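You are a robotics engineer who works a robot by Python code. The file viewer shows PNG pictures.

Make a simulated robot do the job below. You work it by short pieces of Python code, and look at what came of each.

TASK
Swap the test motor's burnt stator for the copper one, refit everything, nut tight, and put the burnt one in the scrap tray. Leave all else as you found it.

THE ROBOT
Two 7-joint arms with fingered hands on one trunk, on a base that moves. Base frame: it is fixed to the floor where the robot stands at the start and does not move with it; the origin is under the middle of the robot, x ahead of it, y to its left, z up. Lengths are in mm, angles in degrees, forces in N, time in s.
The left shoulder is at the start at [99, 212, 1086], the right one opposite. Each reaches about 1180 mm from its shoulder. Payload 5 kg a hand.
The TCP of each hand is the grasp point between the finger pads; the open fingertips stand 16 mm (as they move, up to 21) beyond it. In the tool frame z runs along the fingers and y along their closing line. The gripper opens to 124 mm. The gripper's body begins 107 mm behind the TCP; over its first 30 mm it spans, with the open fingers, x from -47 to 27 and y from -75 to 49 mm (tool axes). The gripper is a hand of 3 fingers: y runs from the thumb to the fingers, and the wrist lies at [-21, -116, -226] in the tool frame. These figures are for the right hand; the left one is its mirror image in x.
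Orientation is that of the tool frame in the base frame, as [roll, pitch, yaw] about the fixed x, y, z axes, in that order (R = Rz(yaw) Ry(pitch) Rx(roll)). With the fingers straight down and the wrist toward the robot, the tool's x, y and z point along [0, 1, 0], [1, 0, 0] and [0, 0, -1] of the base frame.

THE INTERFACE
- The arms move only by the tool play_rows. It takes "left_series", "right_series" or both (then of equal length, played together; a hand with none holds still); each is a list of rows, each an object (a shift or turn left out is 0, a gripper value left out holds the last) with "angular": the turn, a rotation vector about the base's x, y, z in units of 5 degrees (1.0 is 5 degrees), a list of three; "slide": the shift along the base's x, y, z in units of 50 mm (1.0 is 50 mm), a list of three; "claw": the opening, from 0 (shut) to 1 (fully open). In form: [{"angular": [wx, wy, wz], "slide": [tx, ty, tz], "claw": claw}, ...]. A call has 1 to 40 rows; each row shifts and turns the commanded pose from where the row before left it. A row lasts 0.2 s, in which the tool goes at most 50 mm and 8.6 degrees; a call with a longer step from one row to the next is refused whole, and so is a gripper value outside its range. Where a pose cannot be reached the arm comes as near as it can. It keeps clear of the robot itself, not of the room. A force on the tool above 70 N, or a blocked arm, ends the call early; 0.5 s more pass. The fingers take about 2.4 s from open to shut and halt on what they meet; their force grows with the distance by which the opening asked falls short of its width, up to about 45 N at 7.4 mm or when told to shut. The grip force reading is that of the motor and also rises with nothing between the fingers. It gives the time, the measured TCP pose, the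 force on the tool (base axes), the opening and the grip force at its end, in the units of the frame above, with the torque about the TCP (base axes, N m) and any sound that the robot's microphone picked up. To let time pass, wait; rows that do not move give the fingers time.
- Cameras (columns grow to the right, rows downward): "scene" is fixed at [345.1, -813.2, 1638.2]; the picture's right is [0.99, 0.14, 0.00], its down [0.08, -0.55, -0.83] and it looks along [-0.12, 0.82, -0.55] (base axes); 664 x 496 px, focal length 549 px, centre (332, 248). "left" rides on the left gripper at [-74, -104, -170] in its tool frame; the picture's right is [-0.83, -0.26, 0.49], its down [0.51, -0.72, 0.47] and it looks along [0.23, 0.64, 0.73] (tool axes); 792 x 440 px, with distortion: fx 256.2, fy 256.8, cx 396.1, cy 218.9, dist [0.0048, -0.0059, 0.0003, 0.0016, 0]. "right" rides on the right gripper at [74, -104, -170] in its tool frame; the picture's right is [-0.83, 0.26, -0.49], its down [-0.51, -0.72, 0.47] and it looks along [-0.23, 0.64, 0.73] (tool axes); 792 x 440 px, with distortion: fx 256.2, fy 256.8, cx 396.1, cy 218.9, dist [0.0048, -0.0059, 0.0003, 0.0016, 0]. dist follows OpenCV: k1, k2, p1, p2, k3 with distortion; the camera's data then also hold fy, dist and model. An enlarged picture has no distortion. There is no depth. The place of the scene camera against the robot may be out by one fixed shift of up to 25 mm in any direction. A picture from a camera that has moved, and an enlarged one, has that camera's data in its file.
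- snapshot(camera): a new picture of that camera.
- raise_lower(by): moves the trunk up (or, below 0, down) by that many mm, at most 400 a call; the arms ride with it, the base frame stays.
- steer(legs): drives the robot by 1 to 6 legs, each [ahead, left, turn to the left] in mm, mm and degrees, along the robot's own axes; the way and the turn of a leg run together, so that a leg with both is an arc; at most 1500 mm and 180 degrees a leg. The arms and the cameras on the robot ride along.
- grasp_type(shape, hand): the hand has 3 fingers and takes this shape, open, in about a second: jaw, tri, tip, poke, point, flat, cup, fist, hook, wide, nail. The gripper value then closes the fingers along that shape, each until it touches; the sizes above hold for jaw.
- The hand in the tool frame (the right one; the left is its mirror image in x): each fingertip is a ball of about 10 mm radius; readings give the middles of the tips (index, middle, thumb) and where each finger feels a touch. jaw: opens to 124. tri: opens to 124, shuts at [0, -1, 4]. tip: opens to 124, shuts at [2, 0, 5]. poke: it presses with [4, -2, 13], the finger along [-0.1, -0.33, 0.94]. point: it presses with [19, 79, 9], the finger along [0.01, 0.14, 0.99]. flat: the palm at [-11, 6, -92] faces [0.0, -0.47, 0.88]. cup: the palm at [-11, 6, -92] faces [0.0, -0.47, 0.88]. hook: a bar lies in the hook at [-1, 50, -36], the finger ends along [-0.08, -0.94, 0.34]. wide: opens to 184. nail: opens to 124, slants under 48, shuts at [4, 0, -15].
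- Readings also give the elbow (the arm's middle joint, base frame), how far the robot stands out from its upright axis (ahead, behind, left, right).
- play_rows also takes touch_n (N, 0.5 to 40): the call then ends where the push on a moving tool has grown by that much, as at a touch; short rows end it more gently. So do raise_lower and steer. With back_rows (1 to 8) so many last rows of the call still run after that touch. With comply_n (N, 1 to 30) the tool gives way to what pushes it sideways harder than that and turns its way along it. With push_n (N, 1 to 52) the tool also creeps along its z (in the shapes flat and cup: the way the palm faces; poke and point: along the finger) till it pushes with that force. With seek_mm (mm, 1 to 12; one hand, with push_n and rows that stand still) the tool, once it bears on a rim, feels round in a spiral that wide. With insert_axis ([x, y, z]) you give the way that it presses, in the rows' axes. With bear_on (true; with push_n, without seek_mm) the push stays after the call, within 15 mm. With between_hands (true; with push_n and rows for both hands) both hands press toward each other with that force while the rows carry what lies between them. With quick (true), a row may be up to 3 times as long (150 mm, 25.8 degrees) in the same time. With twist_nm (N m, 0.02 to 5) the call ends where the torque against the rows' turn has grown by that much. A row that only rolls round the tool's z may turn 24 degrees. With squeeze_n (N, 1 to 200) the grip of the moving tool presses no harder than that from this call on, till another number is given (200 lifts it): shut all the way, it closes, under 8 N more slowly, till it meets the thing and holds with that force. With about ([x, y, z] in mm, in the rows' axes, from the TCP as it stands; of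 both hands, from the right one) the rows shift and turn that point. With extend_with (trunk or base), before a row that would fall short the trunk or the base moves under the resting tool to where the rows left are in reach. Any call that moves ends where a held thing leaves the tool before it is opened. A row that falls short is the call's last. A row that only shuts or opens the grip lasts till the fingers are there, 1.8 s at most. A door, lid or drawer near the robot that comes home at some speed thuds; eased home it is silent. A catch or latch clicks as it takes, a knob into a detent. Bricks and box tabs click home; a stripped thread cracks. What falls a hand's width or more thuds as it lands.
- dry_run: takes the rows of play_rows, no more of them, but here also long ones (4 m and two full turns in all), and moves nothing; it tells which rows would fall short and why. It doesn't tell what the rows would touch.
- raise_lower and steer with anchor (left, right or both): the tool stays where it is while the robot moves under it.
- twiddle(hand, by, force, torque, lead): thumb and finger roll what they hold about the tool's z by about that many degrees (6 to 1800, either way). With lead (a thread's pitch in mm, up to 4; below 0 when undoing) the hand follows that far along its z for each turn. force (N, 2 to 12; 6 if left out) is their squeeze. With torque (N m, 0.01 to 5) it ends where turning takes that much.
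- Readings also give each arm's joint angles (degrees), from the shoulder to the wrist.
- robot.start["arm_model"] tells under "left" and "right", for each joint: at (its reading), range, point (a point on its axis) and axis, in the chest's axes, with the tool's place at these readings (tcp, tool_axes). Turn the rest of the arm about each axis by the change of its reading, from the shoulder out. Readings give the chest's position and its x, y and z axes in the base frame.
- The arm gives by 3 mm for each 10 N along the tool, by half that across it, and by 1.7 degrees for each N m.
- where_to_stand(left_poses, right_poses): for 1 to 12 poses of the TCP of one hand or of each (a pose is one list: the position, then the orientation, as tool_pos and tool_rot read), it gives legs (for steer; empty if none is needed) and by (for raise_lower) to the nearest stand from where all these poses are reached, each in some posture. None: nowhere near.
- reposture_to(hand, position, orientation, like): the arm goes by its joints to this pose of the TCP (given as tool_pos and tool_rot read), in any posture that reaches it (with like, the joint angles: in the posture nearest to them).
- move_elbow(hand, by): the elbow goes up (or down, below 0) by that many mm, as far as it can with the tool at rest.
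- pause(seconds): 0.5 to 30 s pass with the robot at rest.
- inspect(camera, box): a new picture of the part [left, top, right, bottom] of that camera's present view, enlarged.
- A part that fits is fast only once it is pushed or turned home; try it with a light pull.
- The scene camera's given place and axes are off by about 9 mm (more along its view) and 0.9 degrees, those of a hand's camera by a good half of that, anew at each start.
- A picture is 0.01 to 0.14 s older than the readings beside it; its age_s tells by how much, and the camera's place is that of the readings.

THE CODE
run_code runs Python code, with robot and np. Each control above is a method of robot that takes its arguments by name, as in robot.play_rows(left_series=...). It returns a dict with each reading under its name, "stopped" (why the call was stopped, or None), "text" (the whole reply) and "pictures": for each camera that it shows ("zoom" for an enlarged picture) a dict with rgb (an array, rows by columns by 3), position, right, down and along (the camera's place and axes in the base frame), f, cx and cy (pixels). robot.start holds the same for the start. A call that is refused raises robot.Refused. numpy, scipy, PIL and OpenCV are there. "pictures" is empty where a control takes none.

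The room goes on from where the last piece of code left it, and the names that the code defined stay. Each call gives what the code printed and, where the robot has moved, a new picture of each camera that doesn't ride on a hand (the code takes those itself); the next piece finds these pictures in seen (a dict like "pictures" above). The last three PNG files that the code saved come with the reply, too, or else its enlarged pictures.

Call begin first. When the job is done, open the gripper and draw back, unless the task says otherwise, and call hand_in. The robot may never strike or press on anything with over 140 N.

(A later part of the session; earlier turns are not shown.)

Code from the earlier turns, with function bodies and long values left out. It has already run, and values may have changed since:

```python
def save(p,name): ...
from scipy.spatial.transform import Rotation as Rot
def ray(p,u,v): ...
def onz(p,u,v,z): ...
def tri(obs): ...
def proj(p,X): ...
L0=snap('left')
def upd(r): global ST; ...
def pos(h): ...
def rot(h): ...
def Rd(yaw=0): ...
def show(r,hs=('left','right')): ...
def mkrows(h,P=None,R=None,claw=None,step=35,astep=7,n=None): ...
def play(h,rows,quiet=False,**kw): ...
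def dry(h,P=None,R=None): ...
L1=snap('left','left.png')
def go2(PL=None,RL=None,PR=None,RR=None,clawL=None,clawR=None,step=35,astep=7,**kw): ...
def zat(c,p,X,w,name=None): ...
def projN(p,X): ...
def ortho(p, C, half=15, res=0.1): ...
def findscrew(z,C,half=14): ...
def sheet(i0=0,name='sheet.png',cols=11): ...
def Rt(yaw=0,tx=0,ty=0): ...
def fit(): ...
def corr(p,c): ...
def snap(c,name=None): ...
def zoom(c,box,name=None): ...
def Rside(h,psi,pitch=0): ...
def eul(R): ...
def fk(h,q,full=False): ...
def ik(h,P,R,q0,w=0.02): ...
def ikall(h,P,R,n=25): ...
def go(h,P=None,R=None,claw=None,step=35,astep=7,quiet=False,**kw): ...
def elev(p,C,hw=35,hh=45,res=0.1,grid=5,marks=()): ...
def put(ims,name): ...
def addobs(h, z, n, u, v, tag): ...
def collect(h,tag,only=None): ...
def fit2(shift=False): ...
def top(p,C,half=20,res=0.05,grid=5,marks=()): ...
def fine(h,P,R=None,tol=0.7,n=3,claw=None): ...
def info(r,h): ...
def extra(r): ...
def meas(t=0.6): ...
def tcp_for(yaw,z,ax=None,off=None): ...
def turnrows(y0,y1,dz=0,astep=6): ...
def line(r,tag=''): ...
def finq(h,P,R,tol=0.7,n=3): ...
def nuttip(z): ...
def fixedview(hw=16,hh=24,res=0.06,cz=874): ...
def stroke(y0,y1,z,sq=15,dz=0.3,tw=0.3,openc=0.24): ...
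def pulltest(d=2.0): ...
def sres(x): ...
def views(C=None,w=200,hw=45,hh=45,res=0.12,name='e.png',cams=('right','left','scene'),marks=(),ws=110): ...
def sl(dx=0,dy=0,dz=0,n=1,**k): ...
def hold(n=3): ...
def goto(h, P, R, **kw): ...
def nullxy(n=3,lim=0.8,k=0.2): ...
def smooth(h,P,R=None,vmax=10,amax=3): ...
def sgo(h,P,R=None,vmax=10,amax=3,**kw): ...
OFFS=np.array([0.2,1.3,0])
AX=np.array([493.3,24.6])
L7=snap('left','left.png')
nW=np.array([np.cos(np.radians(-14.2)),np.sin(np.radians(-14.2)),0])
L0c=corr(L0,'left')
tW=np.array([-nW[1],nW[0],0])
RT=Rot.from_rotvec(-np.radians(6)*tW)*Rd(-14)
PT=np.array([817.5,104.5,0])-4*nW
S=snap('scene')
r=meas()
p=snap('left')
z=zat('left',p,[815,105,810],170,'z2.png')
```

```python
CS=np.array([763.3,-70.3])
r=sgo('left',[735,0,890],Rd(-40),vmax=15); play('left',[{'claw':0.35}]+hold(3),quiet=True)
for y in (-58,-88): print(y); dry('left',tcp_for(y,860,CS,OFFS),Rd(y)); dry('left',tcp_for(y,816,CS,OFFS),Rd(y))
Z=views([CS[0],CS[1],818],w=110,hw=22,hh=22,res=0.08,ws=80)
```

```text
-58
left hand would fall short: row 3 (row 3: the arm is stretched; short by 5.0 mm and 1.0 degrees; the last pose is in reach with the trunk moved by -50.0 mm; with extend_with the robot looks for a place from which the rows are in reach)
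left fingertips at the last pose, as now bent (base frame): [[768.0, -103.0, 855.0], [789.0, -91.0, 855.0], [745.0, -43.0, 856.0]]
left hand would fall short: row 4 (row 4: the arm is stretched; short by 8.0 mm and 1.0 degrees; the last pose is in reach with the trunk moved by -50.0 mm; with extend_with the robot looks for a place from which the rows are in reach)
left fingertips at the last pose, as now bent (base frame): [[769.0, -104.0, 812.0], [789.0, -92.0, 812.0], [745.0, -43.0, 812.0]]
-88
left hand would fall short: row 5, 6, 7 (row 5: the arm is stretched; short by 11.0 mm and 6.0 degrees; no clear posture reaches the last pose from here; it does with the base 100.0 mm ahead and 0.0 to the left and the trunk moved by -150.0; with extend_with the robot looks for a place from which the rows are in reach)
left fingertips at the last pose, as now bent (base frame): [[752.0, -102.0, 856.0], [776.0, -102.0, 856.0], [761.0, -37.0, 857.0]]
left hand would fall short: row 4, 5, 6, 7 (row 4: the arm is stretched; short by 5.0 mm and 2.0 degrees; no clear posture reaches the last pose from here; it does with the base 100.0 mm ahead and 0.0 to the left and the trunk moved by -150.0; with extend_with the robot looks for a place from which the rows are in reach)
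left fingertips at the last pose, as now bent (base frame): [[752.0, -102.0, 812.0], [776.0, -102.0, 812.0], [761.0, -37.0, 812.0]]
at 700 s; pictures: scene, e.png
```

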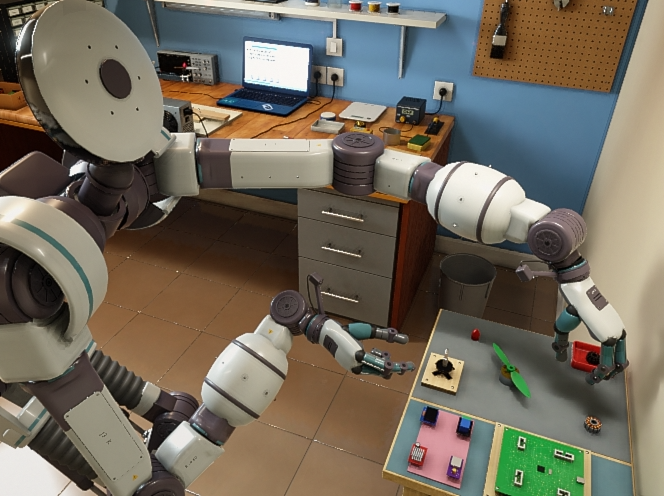

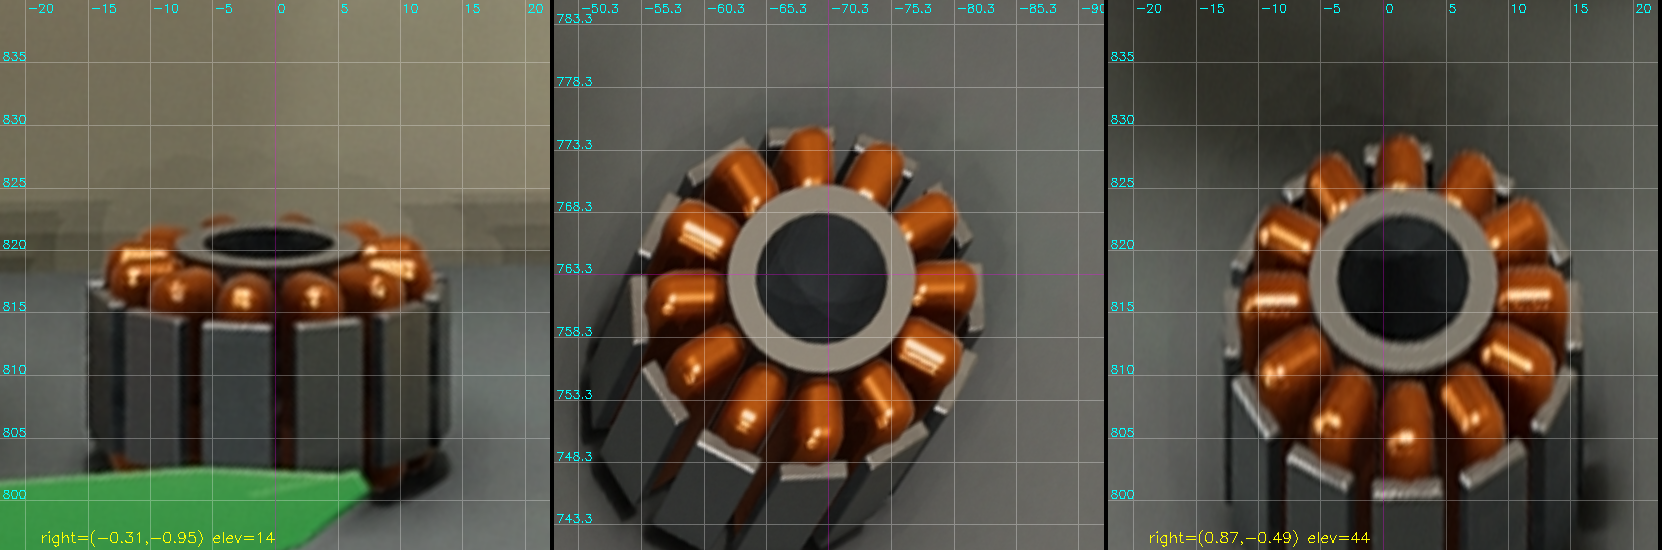

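```python
CS=np.array([763.2,-69.9])
r=upd(robot.steer(legs=[[70,0,0]],anchor='both')); show(r); print(r['robot x, y, heading'],r['left_joint angles'],r['right_joint angles'])
YC=-58
r=sgo('left',tcp_for(YC,860,CS,OFFS),Rd(YC),vmax=10)
r=goto('left',tcp_for(YC,845,CS,OFFS),Rd(YC),step=5,touch_n=3); line(r); print(r['left_joint angles'],tcp_for(YC,845,CS,OFFS))
r=play('left',sl(0,0,-20,7)+sl(0,0,-12,12),touch_n=2.5,quiet=True); line(r); info(r,'left')
r=meas(); line(r); info(r,'left')
Z=views([CS[0],CS[1],818],w=130,hw=40,hh=30,res=0.15,ws=80)
```

```text
t 702.0 stopped: None
  left [734.5, 1.6, 890.6] [-179.8, -0.3, 49.7] F [-0.7, 0.4, 0.1] T [0.05, -0.01, 0.03] gap 40.4 gf 0.0
  right [410.4, 23.6, 854.9] [179.2, -82.0, 10.5] F [-0.4, 0.9, -0.3] T [-0.01, -0.02, 0.02] gap 55.9 gf 0.0
[-209.5, -1.4, -0.3] [126.4, 25.1, -96.0, 71.1, 89.1, -49.4, 7.2] [42.2, 6.7, -54.3, 123.3, -71.1, -91.7, 142.9]
 None [761.4 -68.4 845.6] [-179.8    0.2   32.1] F [0.22 0.05 0.1 ] Tz 0.01 gap 40.4 gf 0.0 RF [0.17 0.03 0.06] RTz -0.01
[119.3, 13.3, -88.6, 51.7, 100.7, -53.2, -24.6] [762.34 -68.9  845.  ]
 stopped in row 19 (left hand): the force on the tool changed by as much as was asked; the commanded pose now lies on the row's line, as far along as the tool got [762.1 -68.8 816.3] [-180.    -0.3   32. ] F [ 0.5  0.4 -0.3] Tz 0.02 gap 42.6 gf 0.2 RF [-0.1  0.3  0. ] RTz 0.0
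left tips [[-11.1, 30.9, 4.6], [11.6, 31.7, 4.5], [-0.1, -32.9, 3.7]] touch [None, None, [-5.4, -38.0, 16.8]] meanF None sound []
 None [762.2 -68.6 816.3] [-180.    -0.4   32.3] F [0.05 0.26 0.31] Tz -0.03 gap 41.9 gf 0.0 RF [-0.04  0.27 -0.18] RTz 0.03
left tips [[-11.1, 30.9, 4.6], [11.6, 31.7, 4.5], [0.3, -31.8, 4.4]] touch [None, None, [-4.8, -37.1, 17.4]] meanF [0.05, 0.26, 0.31] sound []
at 712 s; pictures: scene, e.png
```

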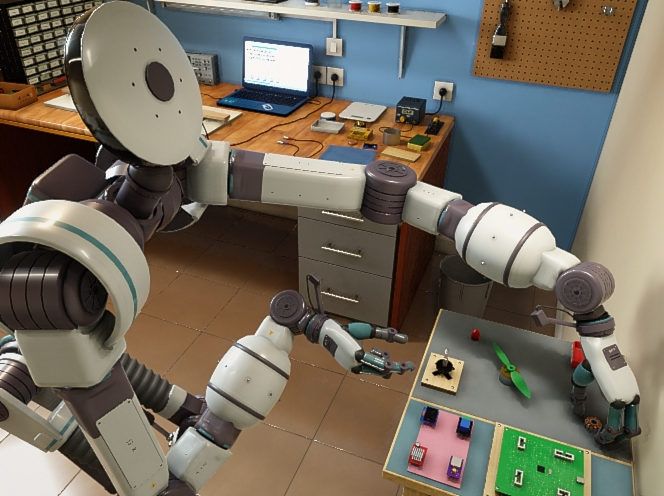

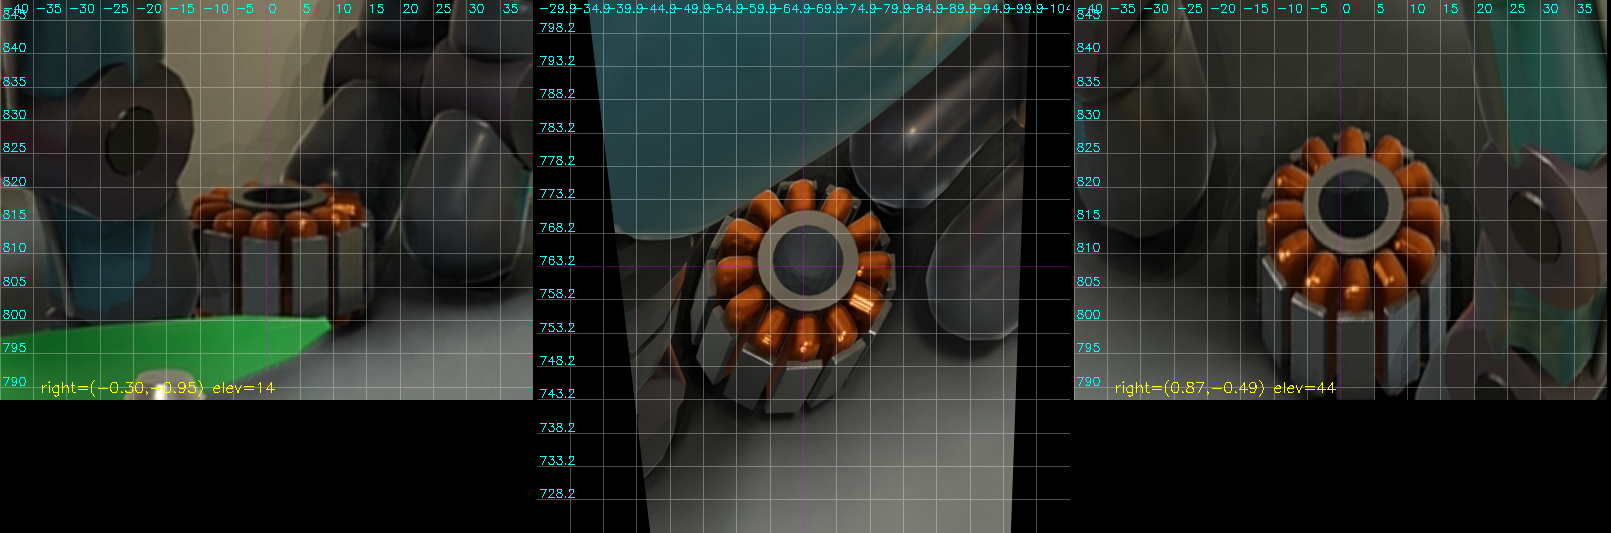

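```python
r=play('left',sl(0.3,-0.5,0.3)+[{'claw':0.0}]+hold(4),squeeze_n=7,quiet=True); line(r); info(r,'left')
r=play('left',[{'claw':0.0}]+hold(4),squeeze_n=14,quiet=True); line(r); info(r,'left')
r=play('left',sl(0,0,25,8)+hold(4),quiet=True); line(r); info(r,'left')
Z=views([CS[0],CS[1],843],w=130,hw=40,hh=30,res=0.15,ws=80)
```

```text
None [761.3 -69.8 815.9] [-180.    -0.4   32.3] F [ 0.31 -0.14  0.4 ] Tz 0.0 gap 19.1 gf 6.4 RF [0.01 0.11 0.01] RTz -0.01
left tips [[-11.9, 16.8, 5.2], [13.0, 20.5, 5.0], [-0.6, -22.0, 4.0]] touch [[-7.4, 10.8, 5.9], [10.0, 12.4, 4.9], [2.0, -13.9, 4.4]] meanF [0.31, -0.14, 0.4] sound []
 None [761.3 -69.9 815.9] [-180.    -0.4   32.3] F [ 0.04 -0.19  0.23] Tz 0.03 gap 17.6 gf 14.5 RF [ 0.22  0.28 -0.03] RTz 0.0
left tips [[-11.5, 16.0, 5.3], [12.4, 21.3, 4.6], [0.0, -19.3, 3.1]] touch [[-7.0, 10.7, 5.0], [10.2, 13.9, 5.3], [2.0, -13.1, 4.2]] meanF [0.04, -0.19, 0.23] sound []
 None [761.7 -69.7 838.6] [-180.    -0.4   32.3] F [ 0.11  0.22 -0.16] Tz 0.01 gap 17.6 gf 14.6 RF [ 0.04  0.02 -0.25] RTz 0.0
left tips [[-11.5, 16.0, 5.3], [12.4, 21.3, 4.6], [0.0, -19.3, 3.1]] touch [[-6.4, 11.6, 5.4], [10.5, 14.3, 5.0], [1.8, -12.9, 3.8]] meanF [0.11, 0.22, -0.16] sound []
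at 717 s; pictures: scene, e.png
```

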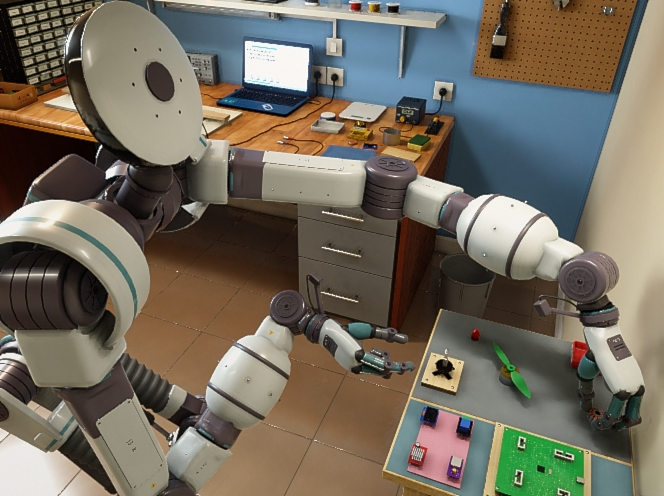

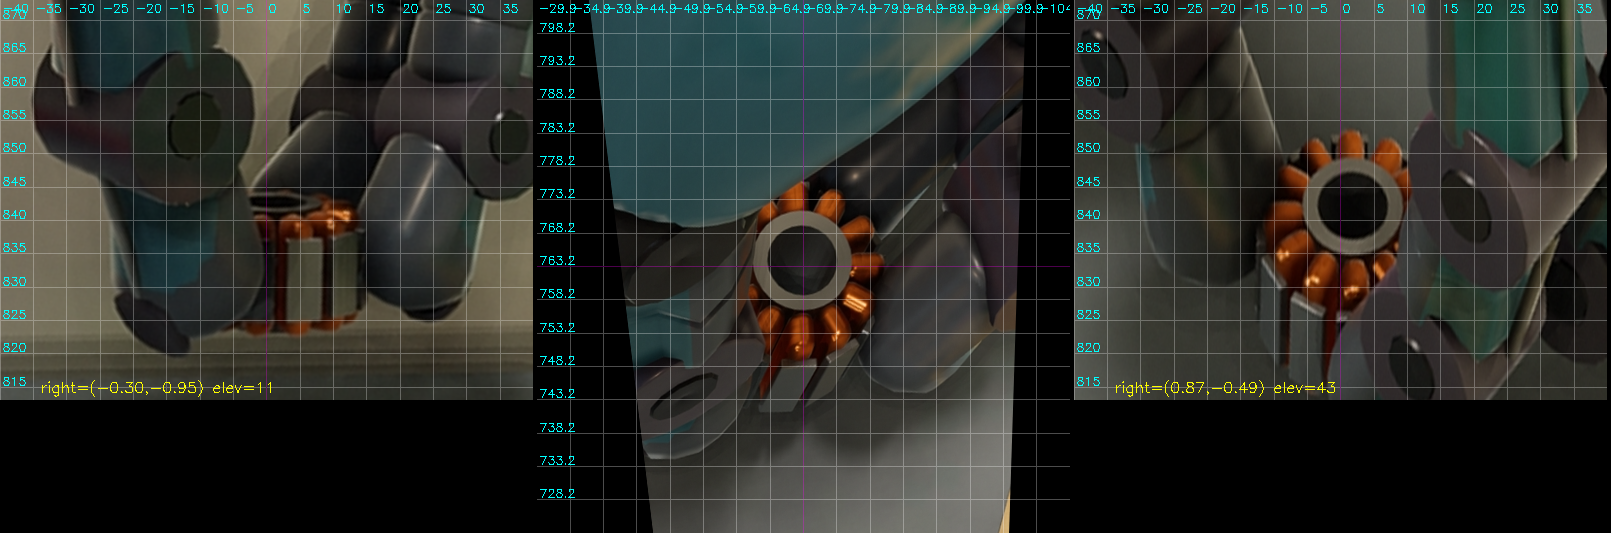

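```python
OFFS=np.array([2.2,0.8,0]); YI=35
r=sgo('left',[745,-55,900],Rd(-58),vmax=10)
r=sgo('left',tcp_for(YI,915,off=OFFS),Rd(YI),vmax=14,amax=4); line(r)
r=goto('left',tcp_for(YI,897,off=OFFS),Rd(YI),step=5); line(r); print(tcp_for(YI,897,off=OFFS),r['left_joint angles'])
Z=views([AX[0],AX[1],880],w=150,hw=25,hh=32,res=0.09,ws=80)
```

```text
None [496.1  20.5 913.4] [-180.     0.   124.9] F [ 0.1  0.5 -1. ] Tz 0.0 gap 17.2 gf 13.9 RF [-0.1 -0.6  0.4] RTz 0.0
 None [494.6  23.2 896.6] [-180.     0.   124.9] F [-0.01  0.26 -0.17] Tz -0.01 gap 17.2 gf 14.2 RF [-0.04 -0.37 -0.41] RTz 0.01
[493.91  22.34 897.  ] [132.9, 28.1, -101.7, 114.3, 62.5, -99.1, 120.1]
at 730 s; pictures: scene, e.png
```

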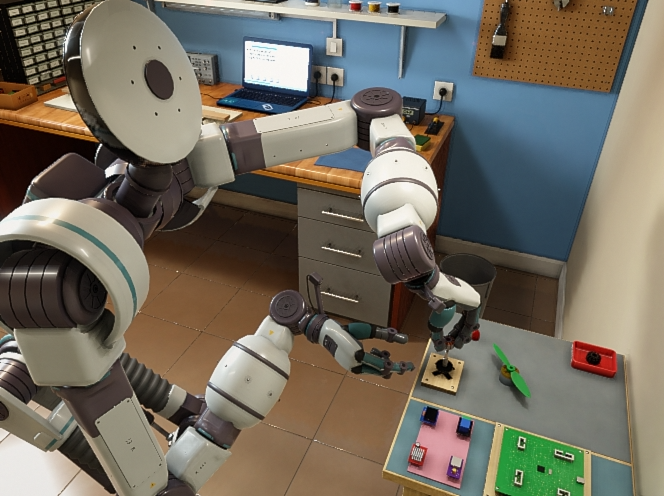

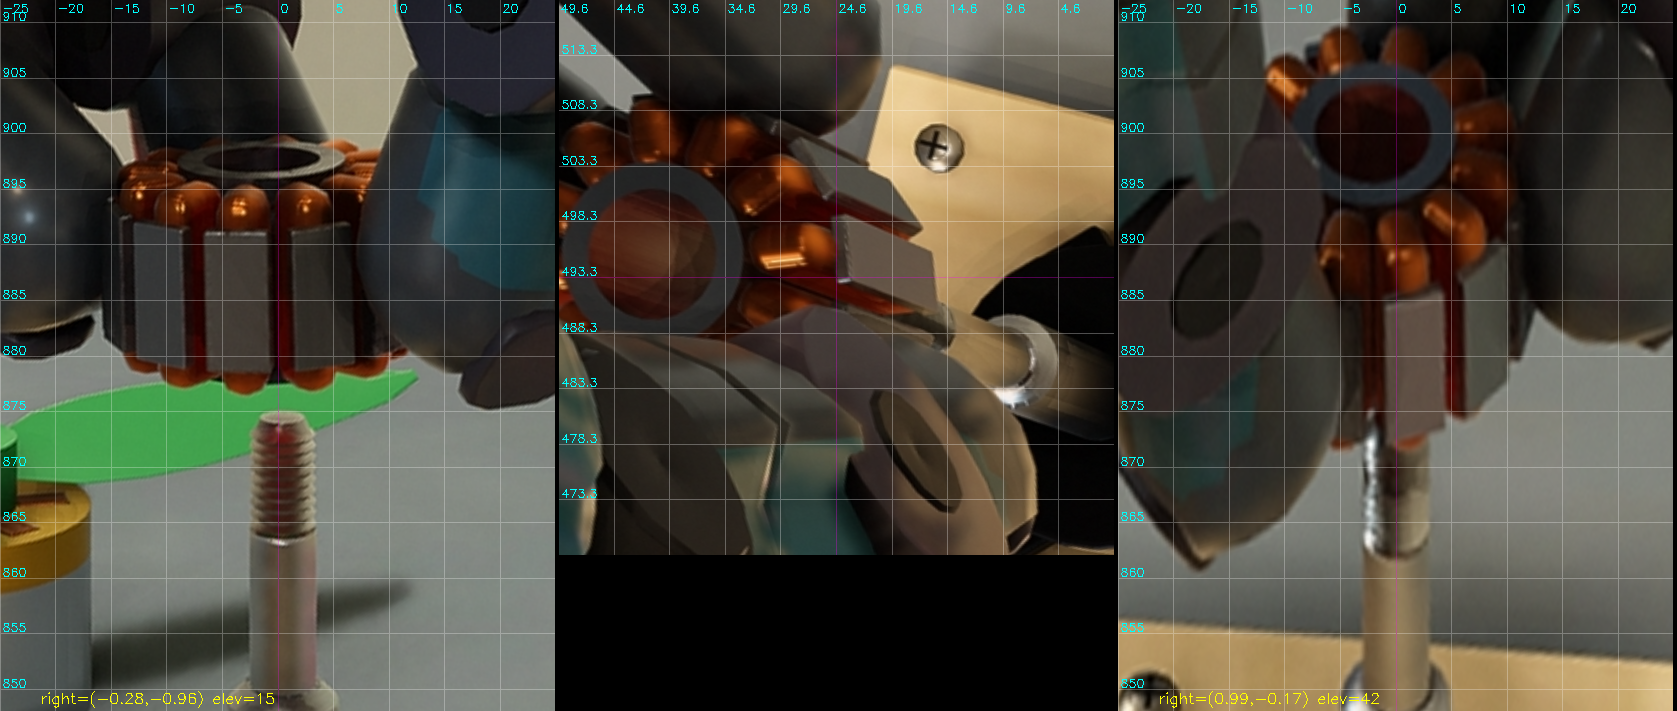

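```python
def corr2(Z,a,b,C=None):
    # a: wanted shift to the right in the right camera's upright view, b: the same in the scene view
    C=np.array([AX[0],AX[1]]) if C is None else np.array(C[:2]); M=[]
    for c in ('right','scene'):
        d=C-np.array(Z[c]['position'][:2]); d/=np.linalg.norm(d); M.append([d[1],-d[0]])
    return np.linalg.solve(np.array(M),[a,b])
d=corr2(Z,1.55,2.0); print(d)
r=play('left',sl(d[0],d[1],0,2)+hold(2),quiet=True)
r=play('left',sl(0,0,-26,13),touch_n=2.5,quiet=True); line(r)
r=meas(); line(r)
Z=views([AX[0],AX[1],860],w=150,hw=25,hh=32,res=0.09,ws=80,cams=('right','scene'))
```

```text
[ 1.67 -2.09]
 None [494.5  20.4 869.8] [-180.    -0.1  125.4] F [-0.2 -0.3 -0.3] Tz 0.01 gap 16.4 gf 14.7 RF [ 0.5 -0.7 -0.3] RTz -0.01
 None [494.7  20.3 870.1] [-180.     0.   125.4] F [-0.11 -0.12 -0.42] Tz -0.03 gap 16.4 gf 13.9 RF [-0.14 -0.2  -0.44] RTz -0.02
at 734 s; pictures: scene, e.png
```

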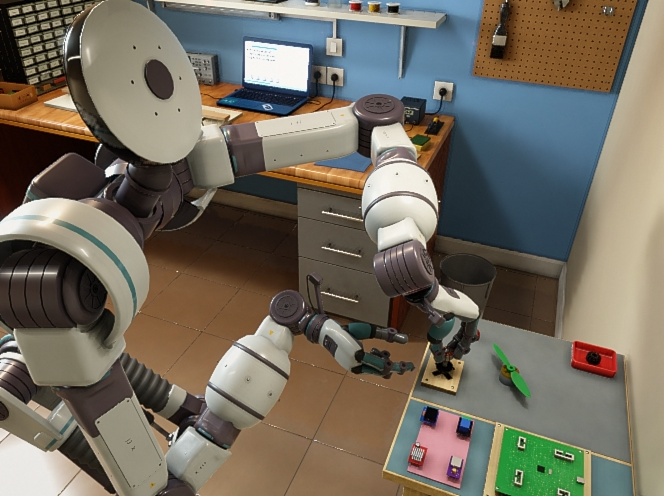

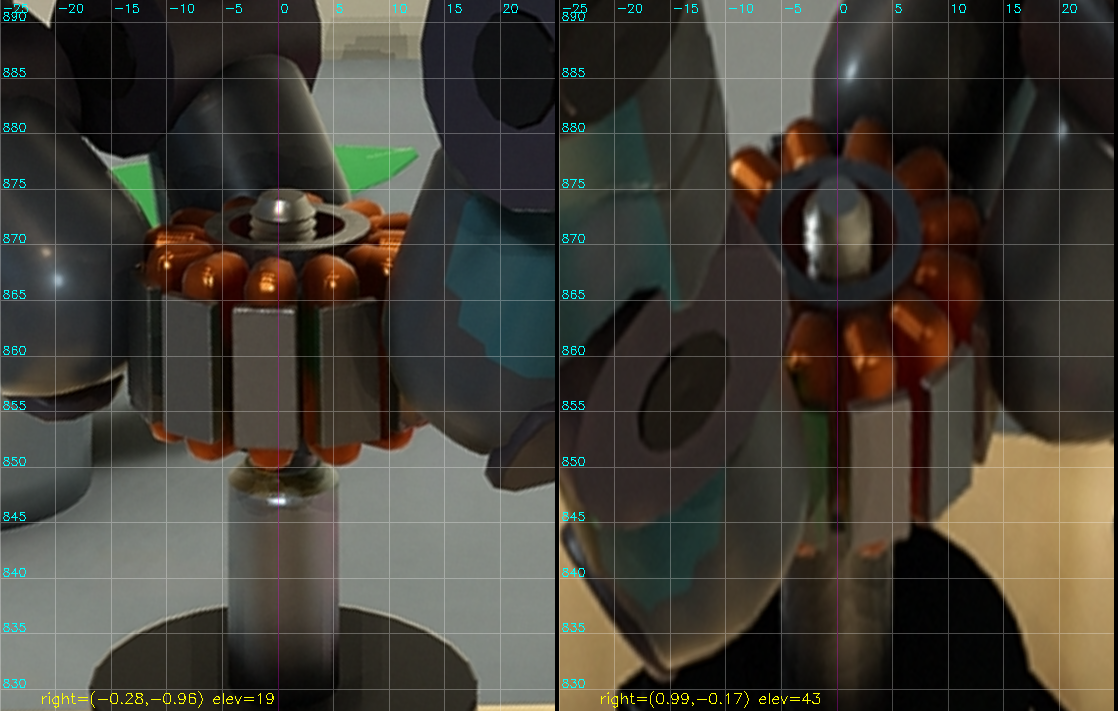

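```python
d=corr2(Z,-0.6,-0.35)
r=play('left',sl(d[0],d[1],0,1)+hold(2),quiet=True)
for i in range(6):
    r=play('left',sl(0,0,-5,5),touch_n=3,quiet=True); st=r['stopped']
    r=play('left',hold(4),quiet=True); line(r,'touch' if st else '')
    nullxy(2,1.0,k=0.15)
    if st and pos('left')[2]<849: break
Z=views([AX[0],AX[1],850],w=150,hw=25,hh=32,res=0.09,ws=80,cams=('right','scene'))
```

```text
None [494.7  22.8 865.4] [-180.     0.   125.4] F [-0.2  -0.07 -0.34] Tz 0.02 gap 18.1 gf 13.8 RF [-0.06 -0.37  0.23] RTz -0.01
 None [494.7  22.6 859.4] [-180.     0.   125.4] F [ 0.17 -0.32 -0.14] Tz -0.03 gap 18.4 gf 14.2 RF [-0.07 -0.07  0.36] RTz -0.01
 None [495.   21.5 854.6] [-180.     0.   125.4] F [ 0.02 -0.33 -0.46] Tz 0.02 gap 18.1 gf 14.1 RF [-0.2  -0.09  0.23] RTz 0.02
 None [494.8  22.8 849.6] [-180.     0.   125.4] F [-0.01 -0.42 -0.48] Tz 0.02 gap 18.9 gf 14.0 RF [-0.01 -0.05 -0.19] RTz -0.02
 None [495.   21.4 846.3] [-180.     0.   125.4] F [ 0.22 -0.33  1.05] Tz -0.01 gap 17.5 gf 13.7 RF [-0.06  0.15  0.1 ] RTz 0.02
touch None [494.7  21.7 846.3] [-180.     0.   125.4] F [ 2.2  -1.3   0.66] Tz -0.01 gap 17.5 gf 13.9 RF [-0.22 -0.09  0.09] RTz -0.02
null None [494.9  21.6 846.4] [-180.     0.   125.4] F [ 1.31 -1.08  0.35] Tz 0.0 gap 17.6 gf 14.2 RF [0.12 0.09 0.05] RTz -0.05
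null None [494.8  21.6 846.2] [179.9   0.  125.4] F [ 0.13 -0.39  1.89] Tz -0.01 gap 17.5 gf 14.0 RF [-0.01 -0.04  0.15] RTz 0.02
at 751 s; pictures: scene, e.png
```

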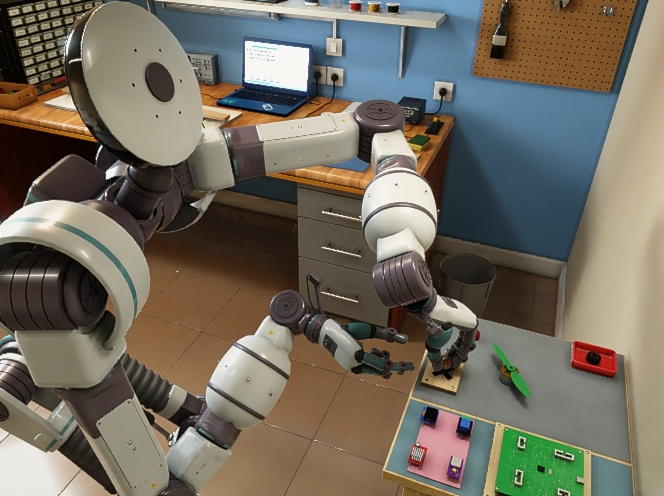

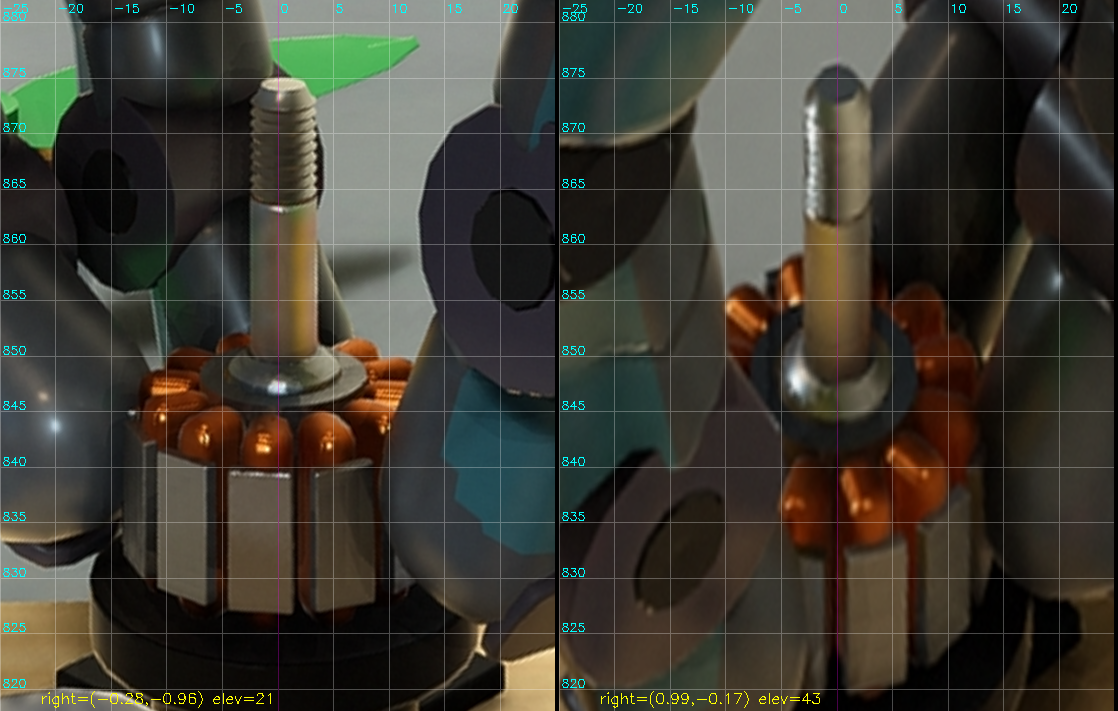

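```python
r=play('left',sl(0,0,-1.2,2)+hold(4),quiet=True); line(r); extra(r)
r=play('left',sl(0,0,1.2,1)+[{'claw':0.2},{'claw':0.26},{'claw':0.33},{'claw':0.38},{},{}],quiet=True); line(r)
r=play('left',sl(0,0,60,10),quiet=True); line(r)
if r['stopped']: go('left',[pos('left')[0],pos('left')[1],906],step=8)
r=sgo('left',[640,95,900],Rd(17),vmax=15); play('left',[{'claw':0.43}]+hold(3),quiet=True)
Z=views([AX[0],AX[1],845],w=150,hw=30,hh=35,res=0.11,name='e0.png')
Z=views([625.5,31.5,826],w=150,hw=30,hh=30,res=0.11)
```

```text
None [494.8  21.5 846. ] [179.9   0.  125.4] F [ 0.34 -0.08  3.84] Tz -0.01 gap 17.6 gf 13.9 RF [-0.26  0.18 -0.01] RTz -0.02
   > left joints allow a turn about the tool's z of: [270.0, -60.0]
   > stops so far: 1
 None [494.7  21.5 846. ] [-180.     0.   125.4] F [ 0.14 -0.01 -0.04] Tz -0.01 gap 44.4 gf 0.2 RF [ 0.11 -0.23 -0.05] RTz 0.0
 None [494.1  22.7 904.8] [-180.     0.   125.4] F [ 0.3 -0.9 -0.6] Tz -0.02 gap 44.5 gf 0.1 RF [-0.5  0.3  0.8] RTz -0.01
at 763 s; pictures: scene, e0.png, e.png
```

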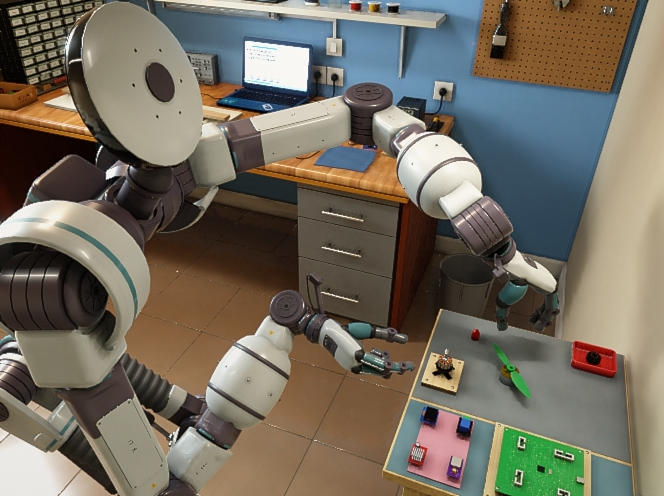

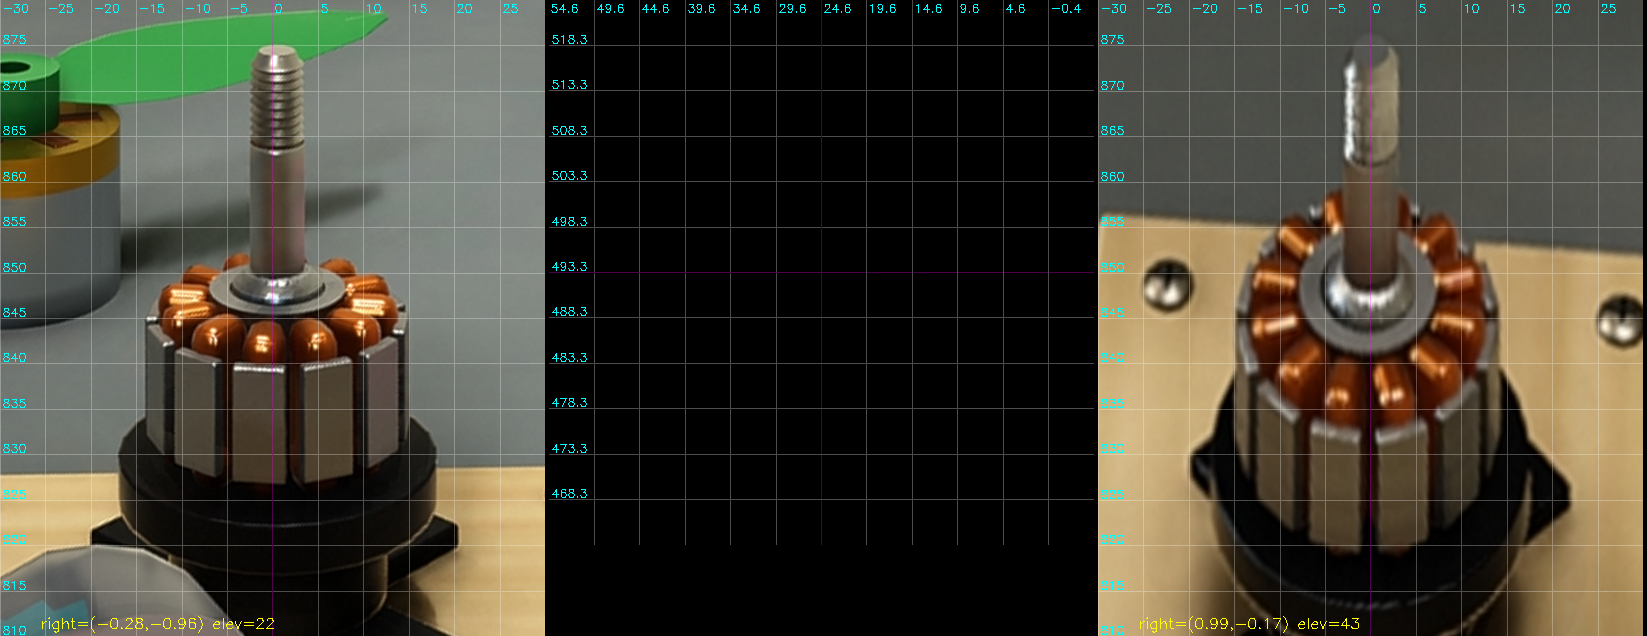

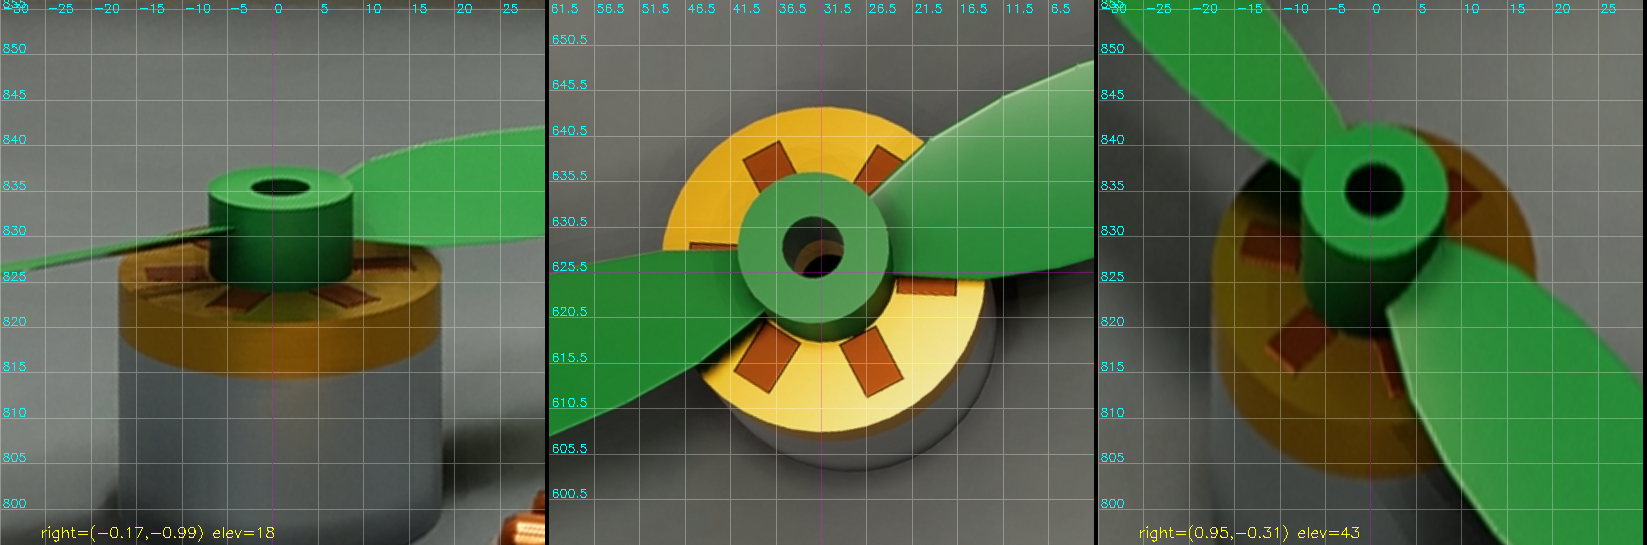

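```python
BELL=np.array([625.7,31.2]); OFFB=np.array([0.7,1.2,0]); YB=19
r=sgo('left',tcp_for(YB,875,BELL,OFFB),Rd(YB),vmax=12)
r=goto('left',tcp_for(YB,860,BELL,OFFB),Rd(YB),step=6); line(r); print(tcp_for(YB,860,BELL,OFFB))
r=play('left',sl(0,0,820.5-pos('left')[2],14),touch_n=2.5,quiet=True); line(r)
r=meas(); line(r)
e=tcp_for(YB,820.5,BELL,OFFB)-pos('left'); print(e)
if np.linalg.norm(e)<2.5:
    r=play('left',[{'claw':0.34},{'claw':0.3},{},{}],quiet=True)
    r=play('left',[{'claw':0.0}]+hold(4),squeeze_n=5,quiet=True); line(r); info(r,'left')
    r=play('left',[{'claw':0.0}]+hold(4),squeeze_n=15,quiet=True); line(r); info(r,'left')
    r=sgo('left',pos('left')+[0,0,20],vmax=3); r=meas(); line(r); info(r,'left')
Z=views([BELL[0],BELL[1],846],w=150,hw=30,hh=30,res=0.11)
```

```text
None [624.1  29.5 860.9] [179.8   0.2 108.9] F [0.02 0.13 0.22] Tz 0.0 gap 51.0 gf 0.0 RF [ 0.29 -0.12  0.36] RTz -0.02
[624.79  30.15 860.  ]
 None [623.8  30.1 819. ] [179.8   0.2 108.9] F [0.8 0.  0.3] Tz -0.01 gap 51.0 gf 0.0 RF [-0.1 -0.4  0.2] RTz -0.01
 None [623.8  30.  819.2] [179.8   0.2 108.9] F [-0.15 -0.1  -0.02] Tz -0.01 gap 51.0 gf 0.1 RF [ 0.07  0.04 -0.39] RTz 0.0
[0.99 0.15 1.3 ]
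 None [623.9  30.1 819.2] [179.8   0.2 108.9] F [-0.09  0.11  0.13] Tz 0.0 gap 27.2 gf 4.7 RF [-0.03 -0.02  0.06] RTz 0.01
left tips [[-13.6, 23.2, 4.8], [13.1, 22.6, 4.8], [-0.3, -25.1, 3.7]] touch [[-7.3, 16.1, 4.2], [9.1, 15.7, 4.7], [-1.0, -15.7, 4.4]] meanF [-0.09, 0.11, 0.13] sound []
 None [623.9  30.  819.2] [179.8   0.2 108.9] F [-0.04  0.16 -0.01] Tz -0.01 gap 26.4 gf 14.7 RF [-0.26 -0.17  0.18] RTz 0.02
left tips [[-11.9, 23.2, 5.2], [12.0, 23.0, 5.2], [-0.6, -23.8, 2.5]] touch [[-8.4, 16.7, 5.4], [9.5, 15.9, 5.2], [-0.6, -15.6, 2.7]] meanF [-0.04, 0.16, -0.01] sound []
 None [623.2  30.8 840.4] [179.8   0.2 108.9] F [ 0.01  0.13 -0.38] Tz 0.02 gap 26.4 gf 15.2 RF [0.11 0.   0.1 ] RTz 0.0
left tips [[-11.9, 23.2, 5.2], [12.0, 23.0, 5.2], [-0.6, -23.8, 2.5]] touch [[-8.1, 17.2, 5.3], [9.1, 16.0, 4.5], [-1.4, -15.9, 2.9]] meanF [0.01, 0.13, -0.38] sound []
at 780 s; pictures: scene, e.png
```

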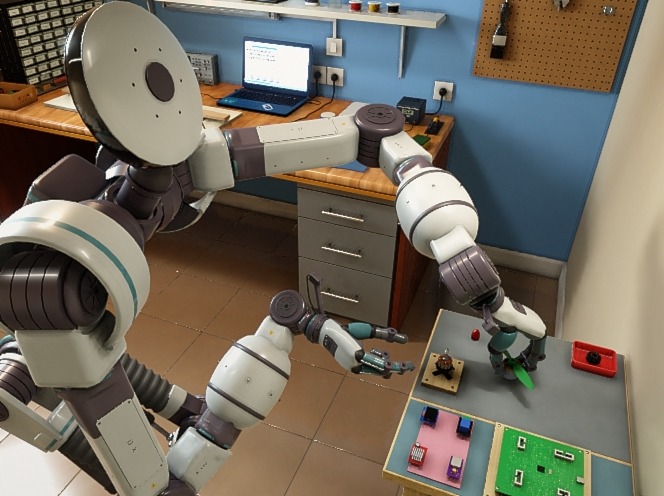

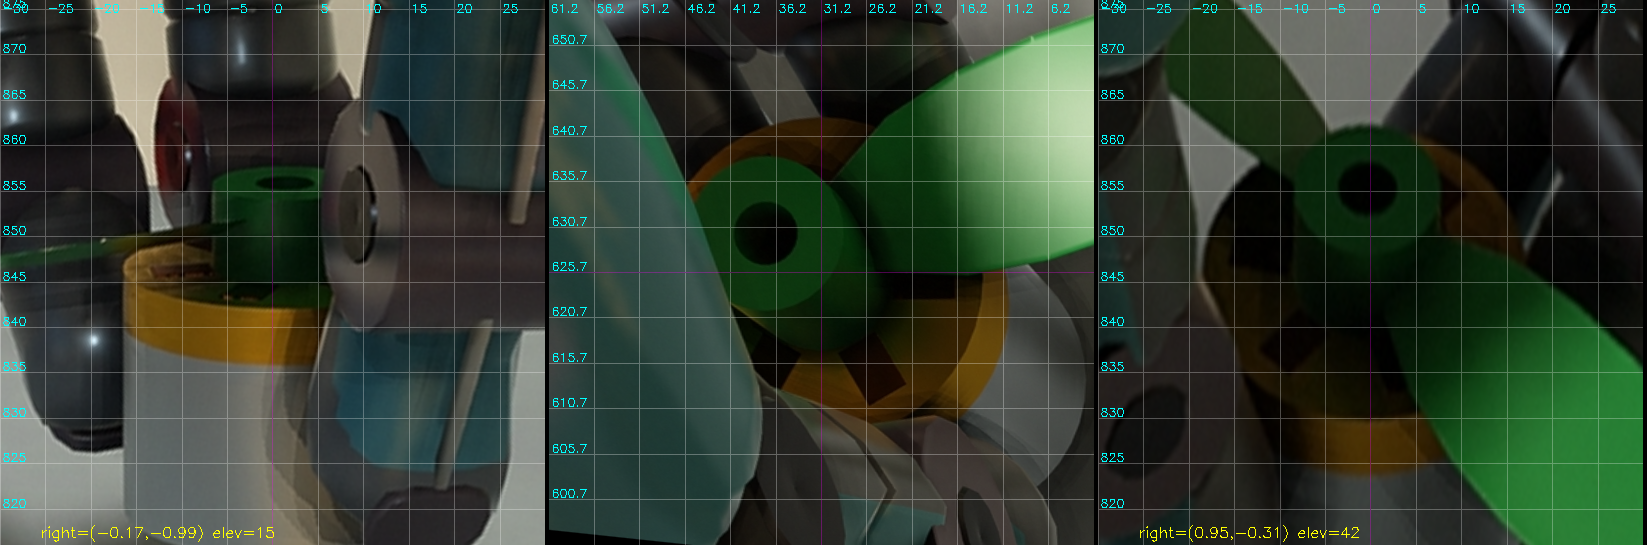

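```python
YI=26
r=sgo('left',[623,31,912],vmax=7); 
r=sgo('left',tcp_for(YI,912,off=OFFB),Rd(YI),vmax=7); r=meas(); line(r); print(tcp_for(YI,912,off=OFFB))
r=play('left',smooth('left',tcp_for(YI,880,off=OFFB),Rd(YI),vmax=3),touch_n=2.5,quiet=True); line(r)
r=meas(); line(r)
Z=views([AX[0],AX[1],868],w=170,hw=28,hh=38,res=0.09,ws=80,cams=('right','scene'))
```

```text
None [492.5  22.6 911.5] [-179.6   -0.1  115.8] F [-0.05 -0.07 -0.23] Tz -0.01 gap 24.5 gf 15.1 RF [-0.11 -0.24 -0.17] RTz 0.02
[492.53  23.44 912.  ]
 None [490.8  22.6 879.5] [179.9   0.2 116.3] F [-0.8  0.4 -0.7] Tz 0.0 gap 25.0 gf 14.5 RF [ 0.1 -0.5  0.3] RTz -0.01
 None [490.9  22.5 879.7] [179.9   0.2 116.3] F [0.18 0.1  0.01] Tz 0.03 gap 25.0 gf 15.4 RF [-0.09 -0.02  0.41] RTz -0.02
at 795 s; pictures: scene, e.png
```

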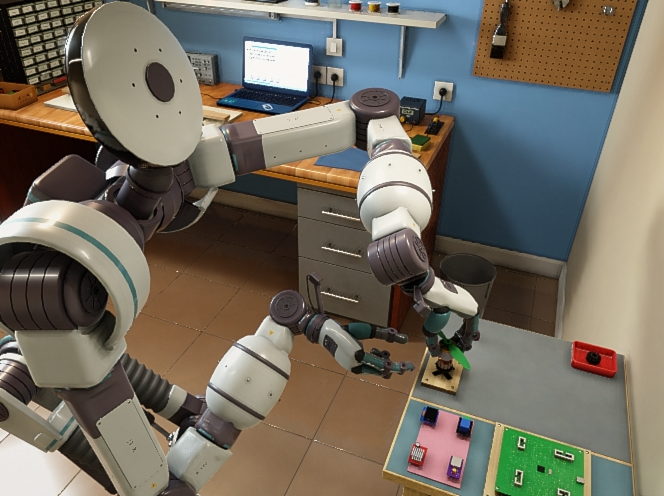

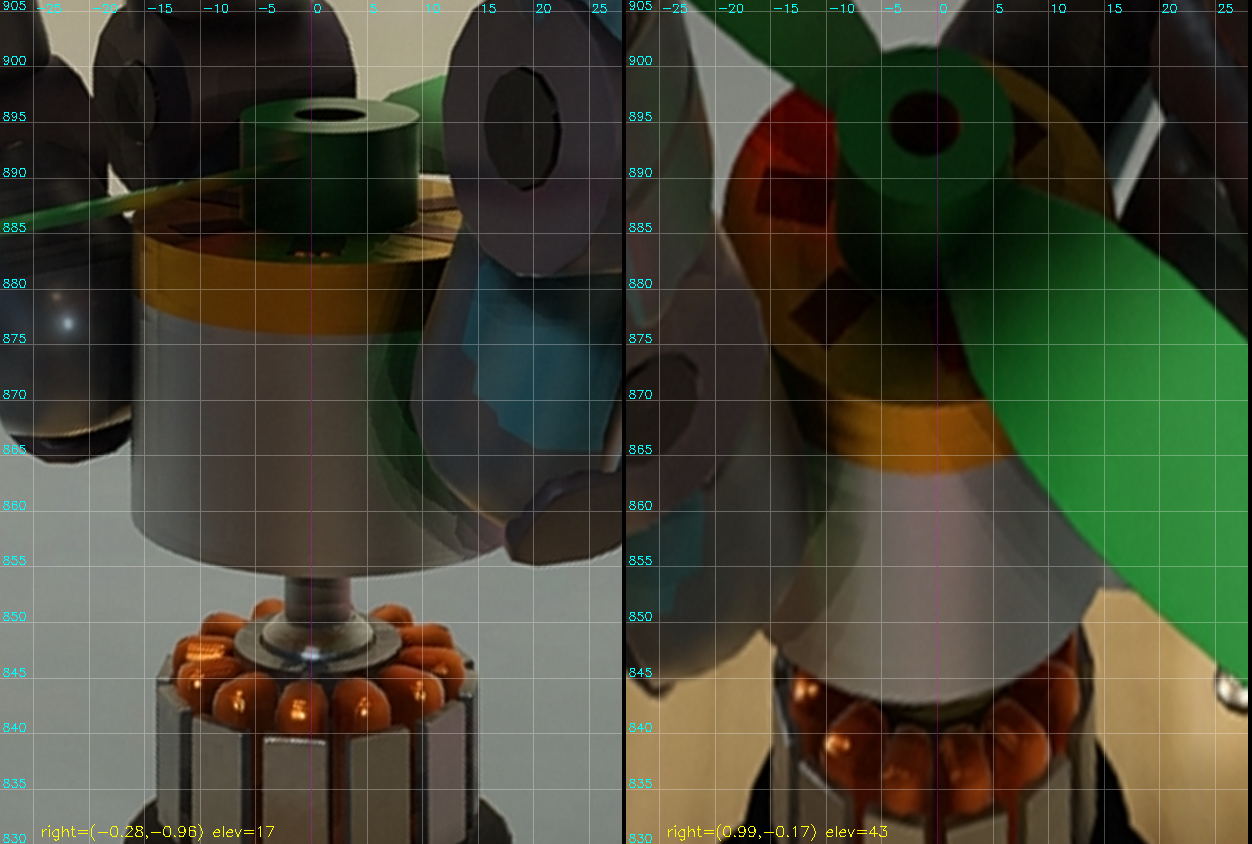

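```python
d=corr2(Z,-1.0,1.1); print(d)
r=play('left',sl(d[0],d[1],-3,3)+hold(3),quiet=True); line(r)
Z=views([AX[0],AX[1],868],w=170,hw=28,hh=38,res=0.09,ws=80,cams=('right','scene'))
```

```text
[1.23 0.69]
 None [492.5  22.8 878.1] [179.9   0.2 116.3] F [ 0.07 -0.27 -0.04] Tz 0.02 gap 25.0 gf 14.2 RF [-0.39  0.11  0.1 ] RTz -0.05
at 796 s; pictures: scene, e.png
```

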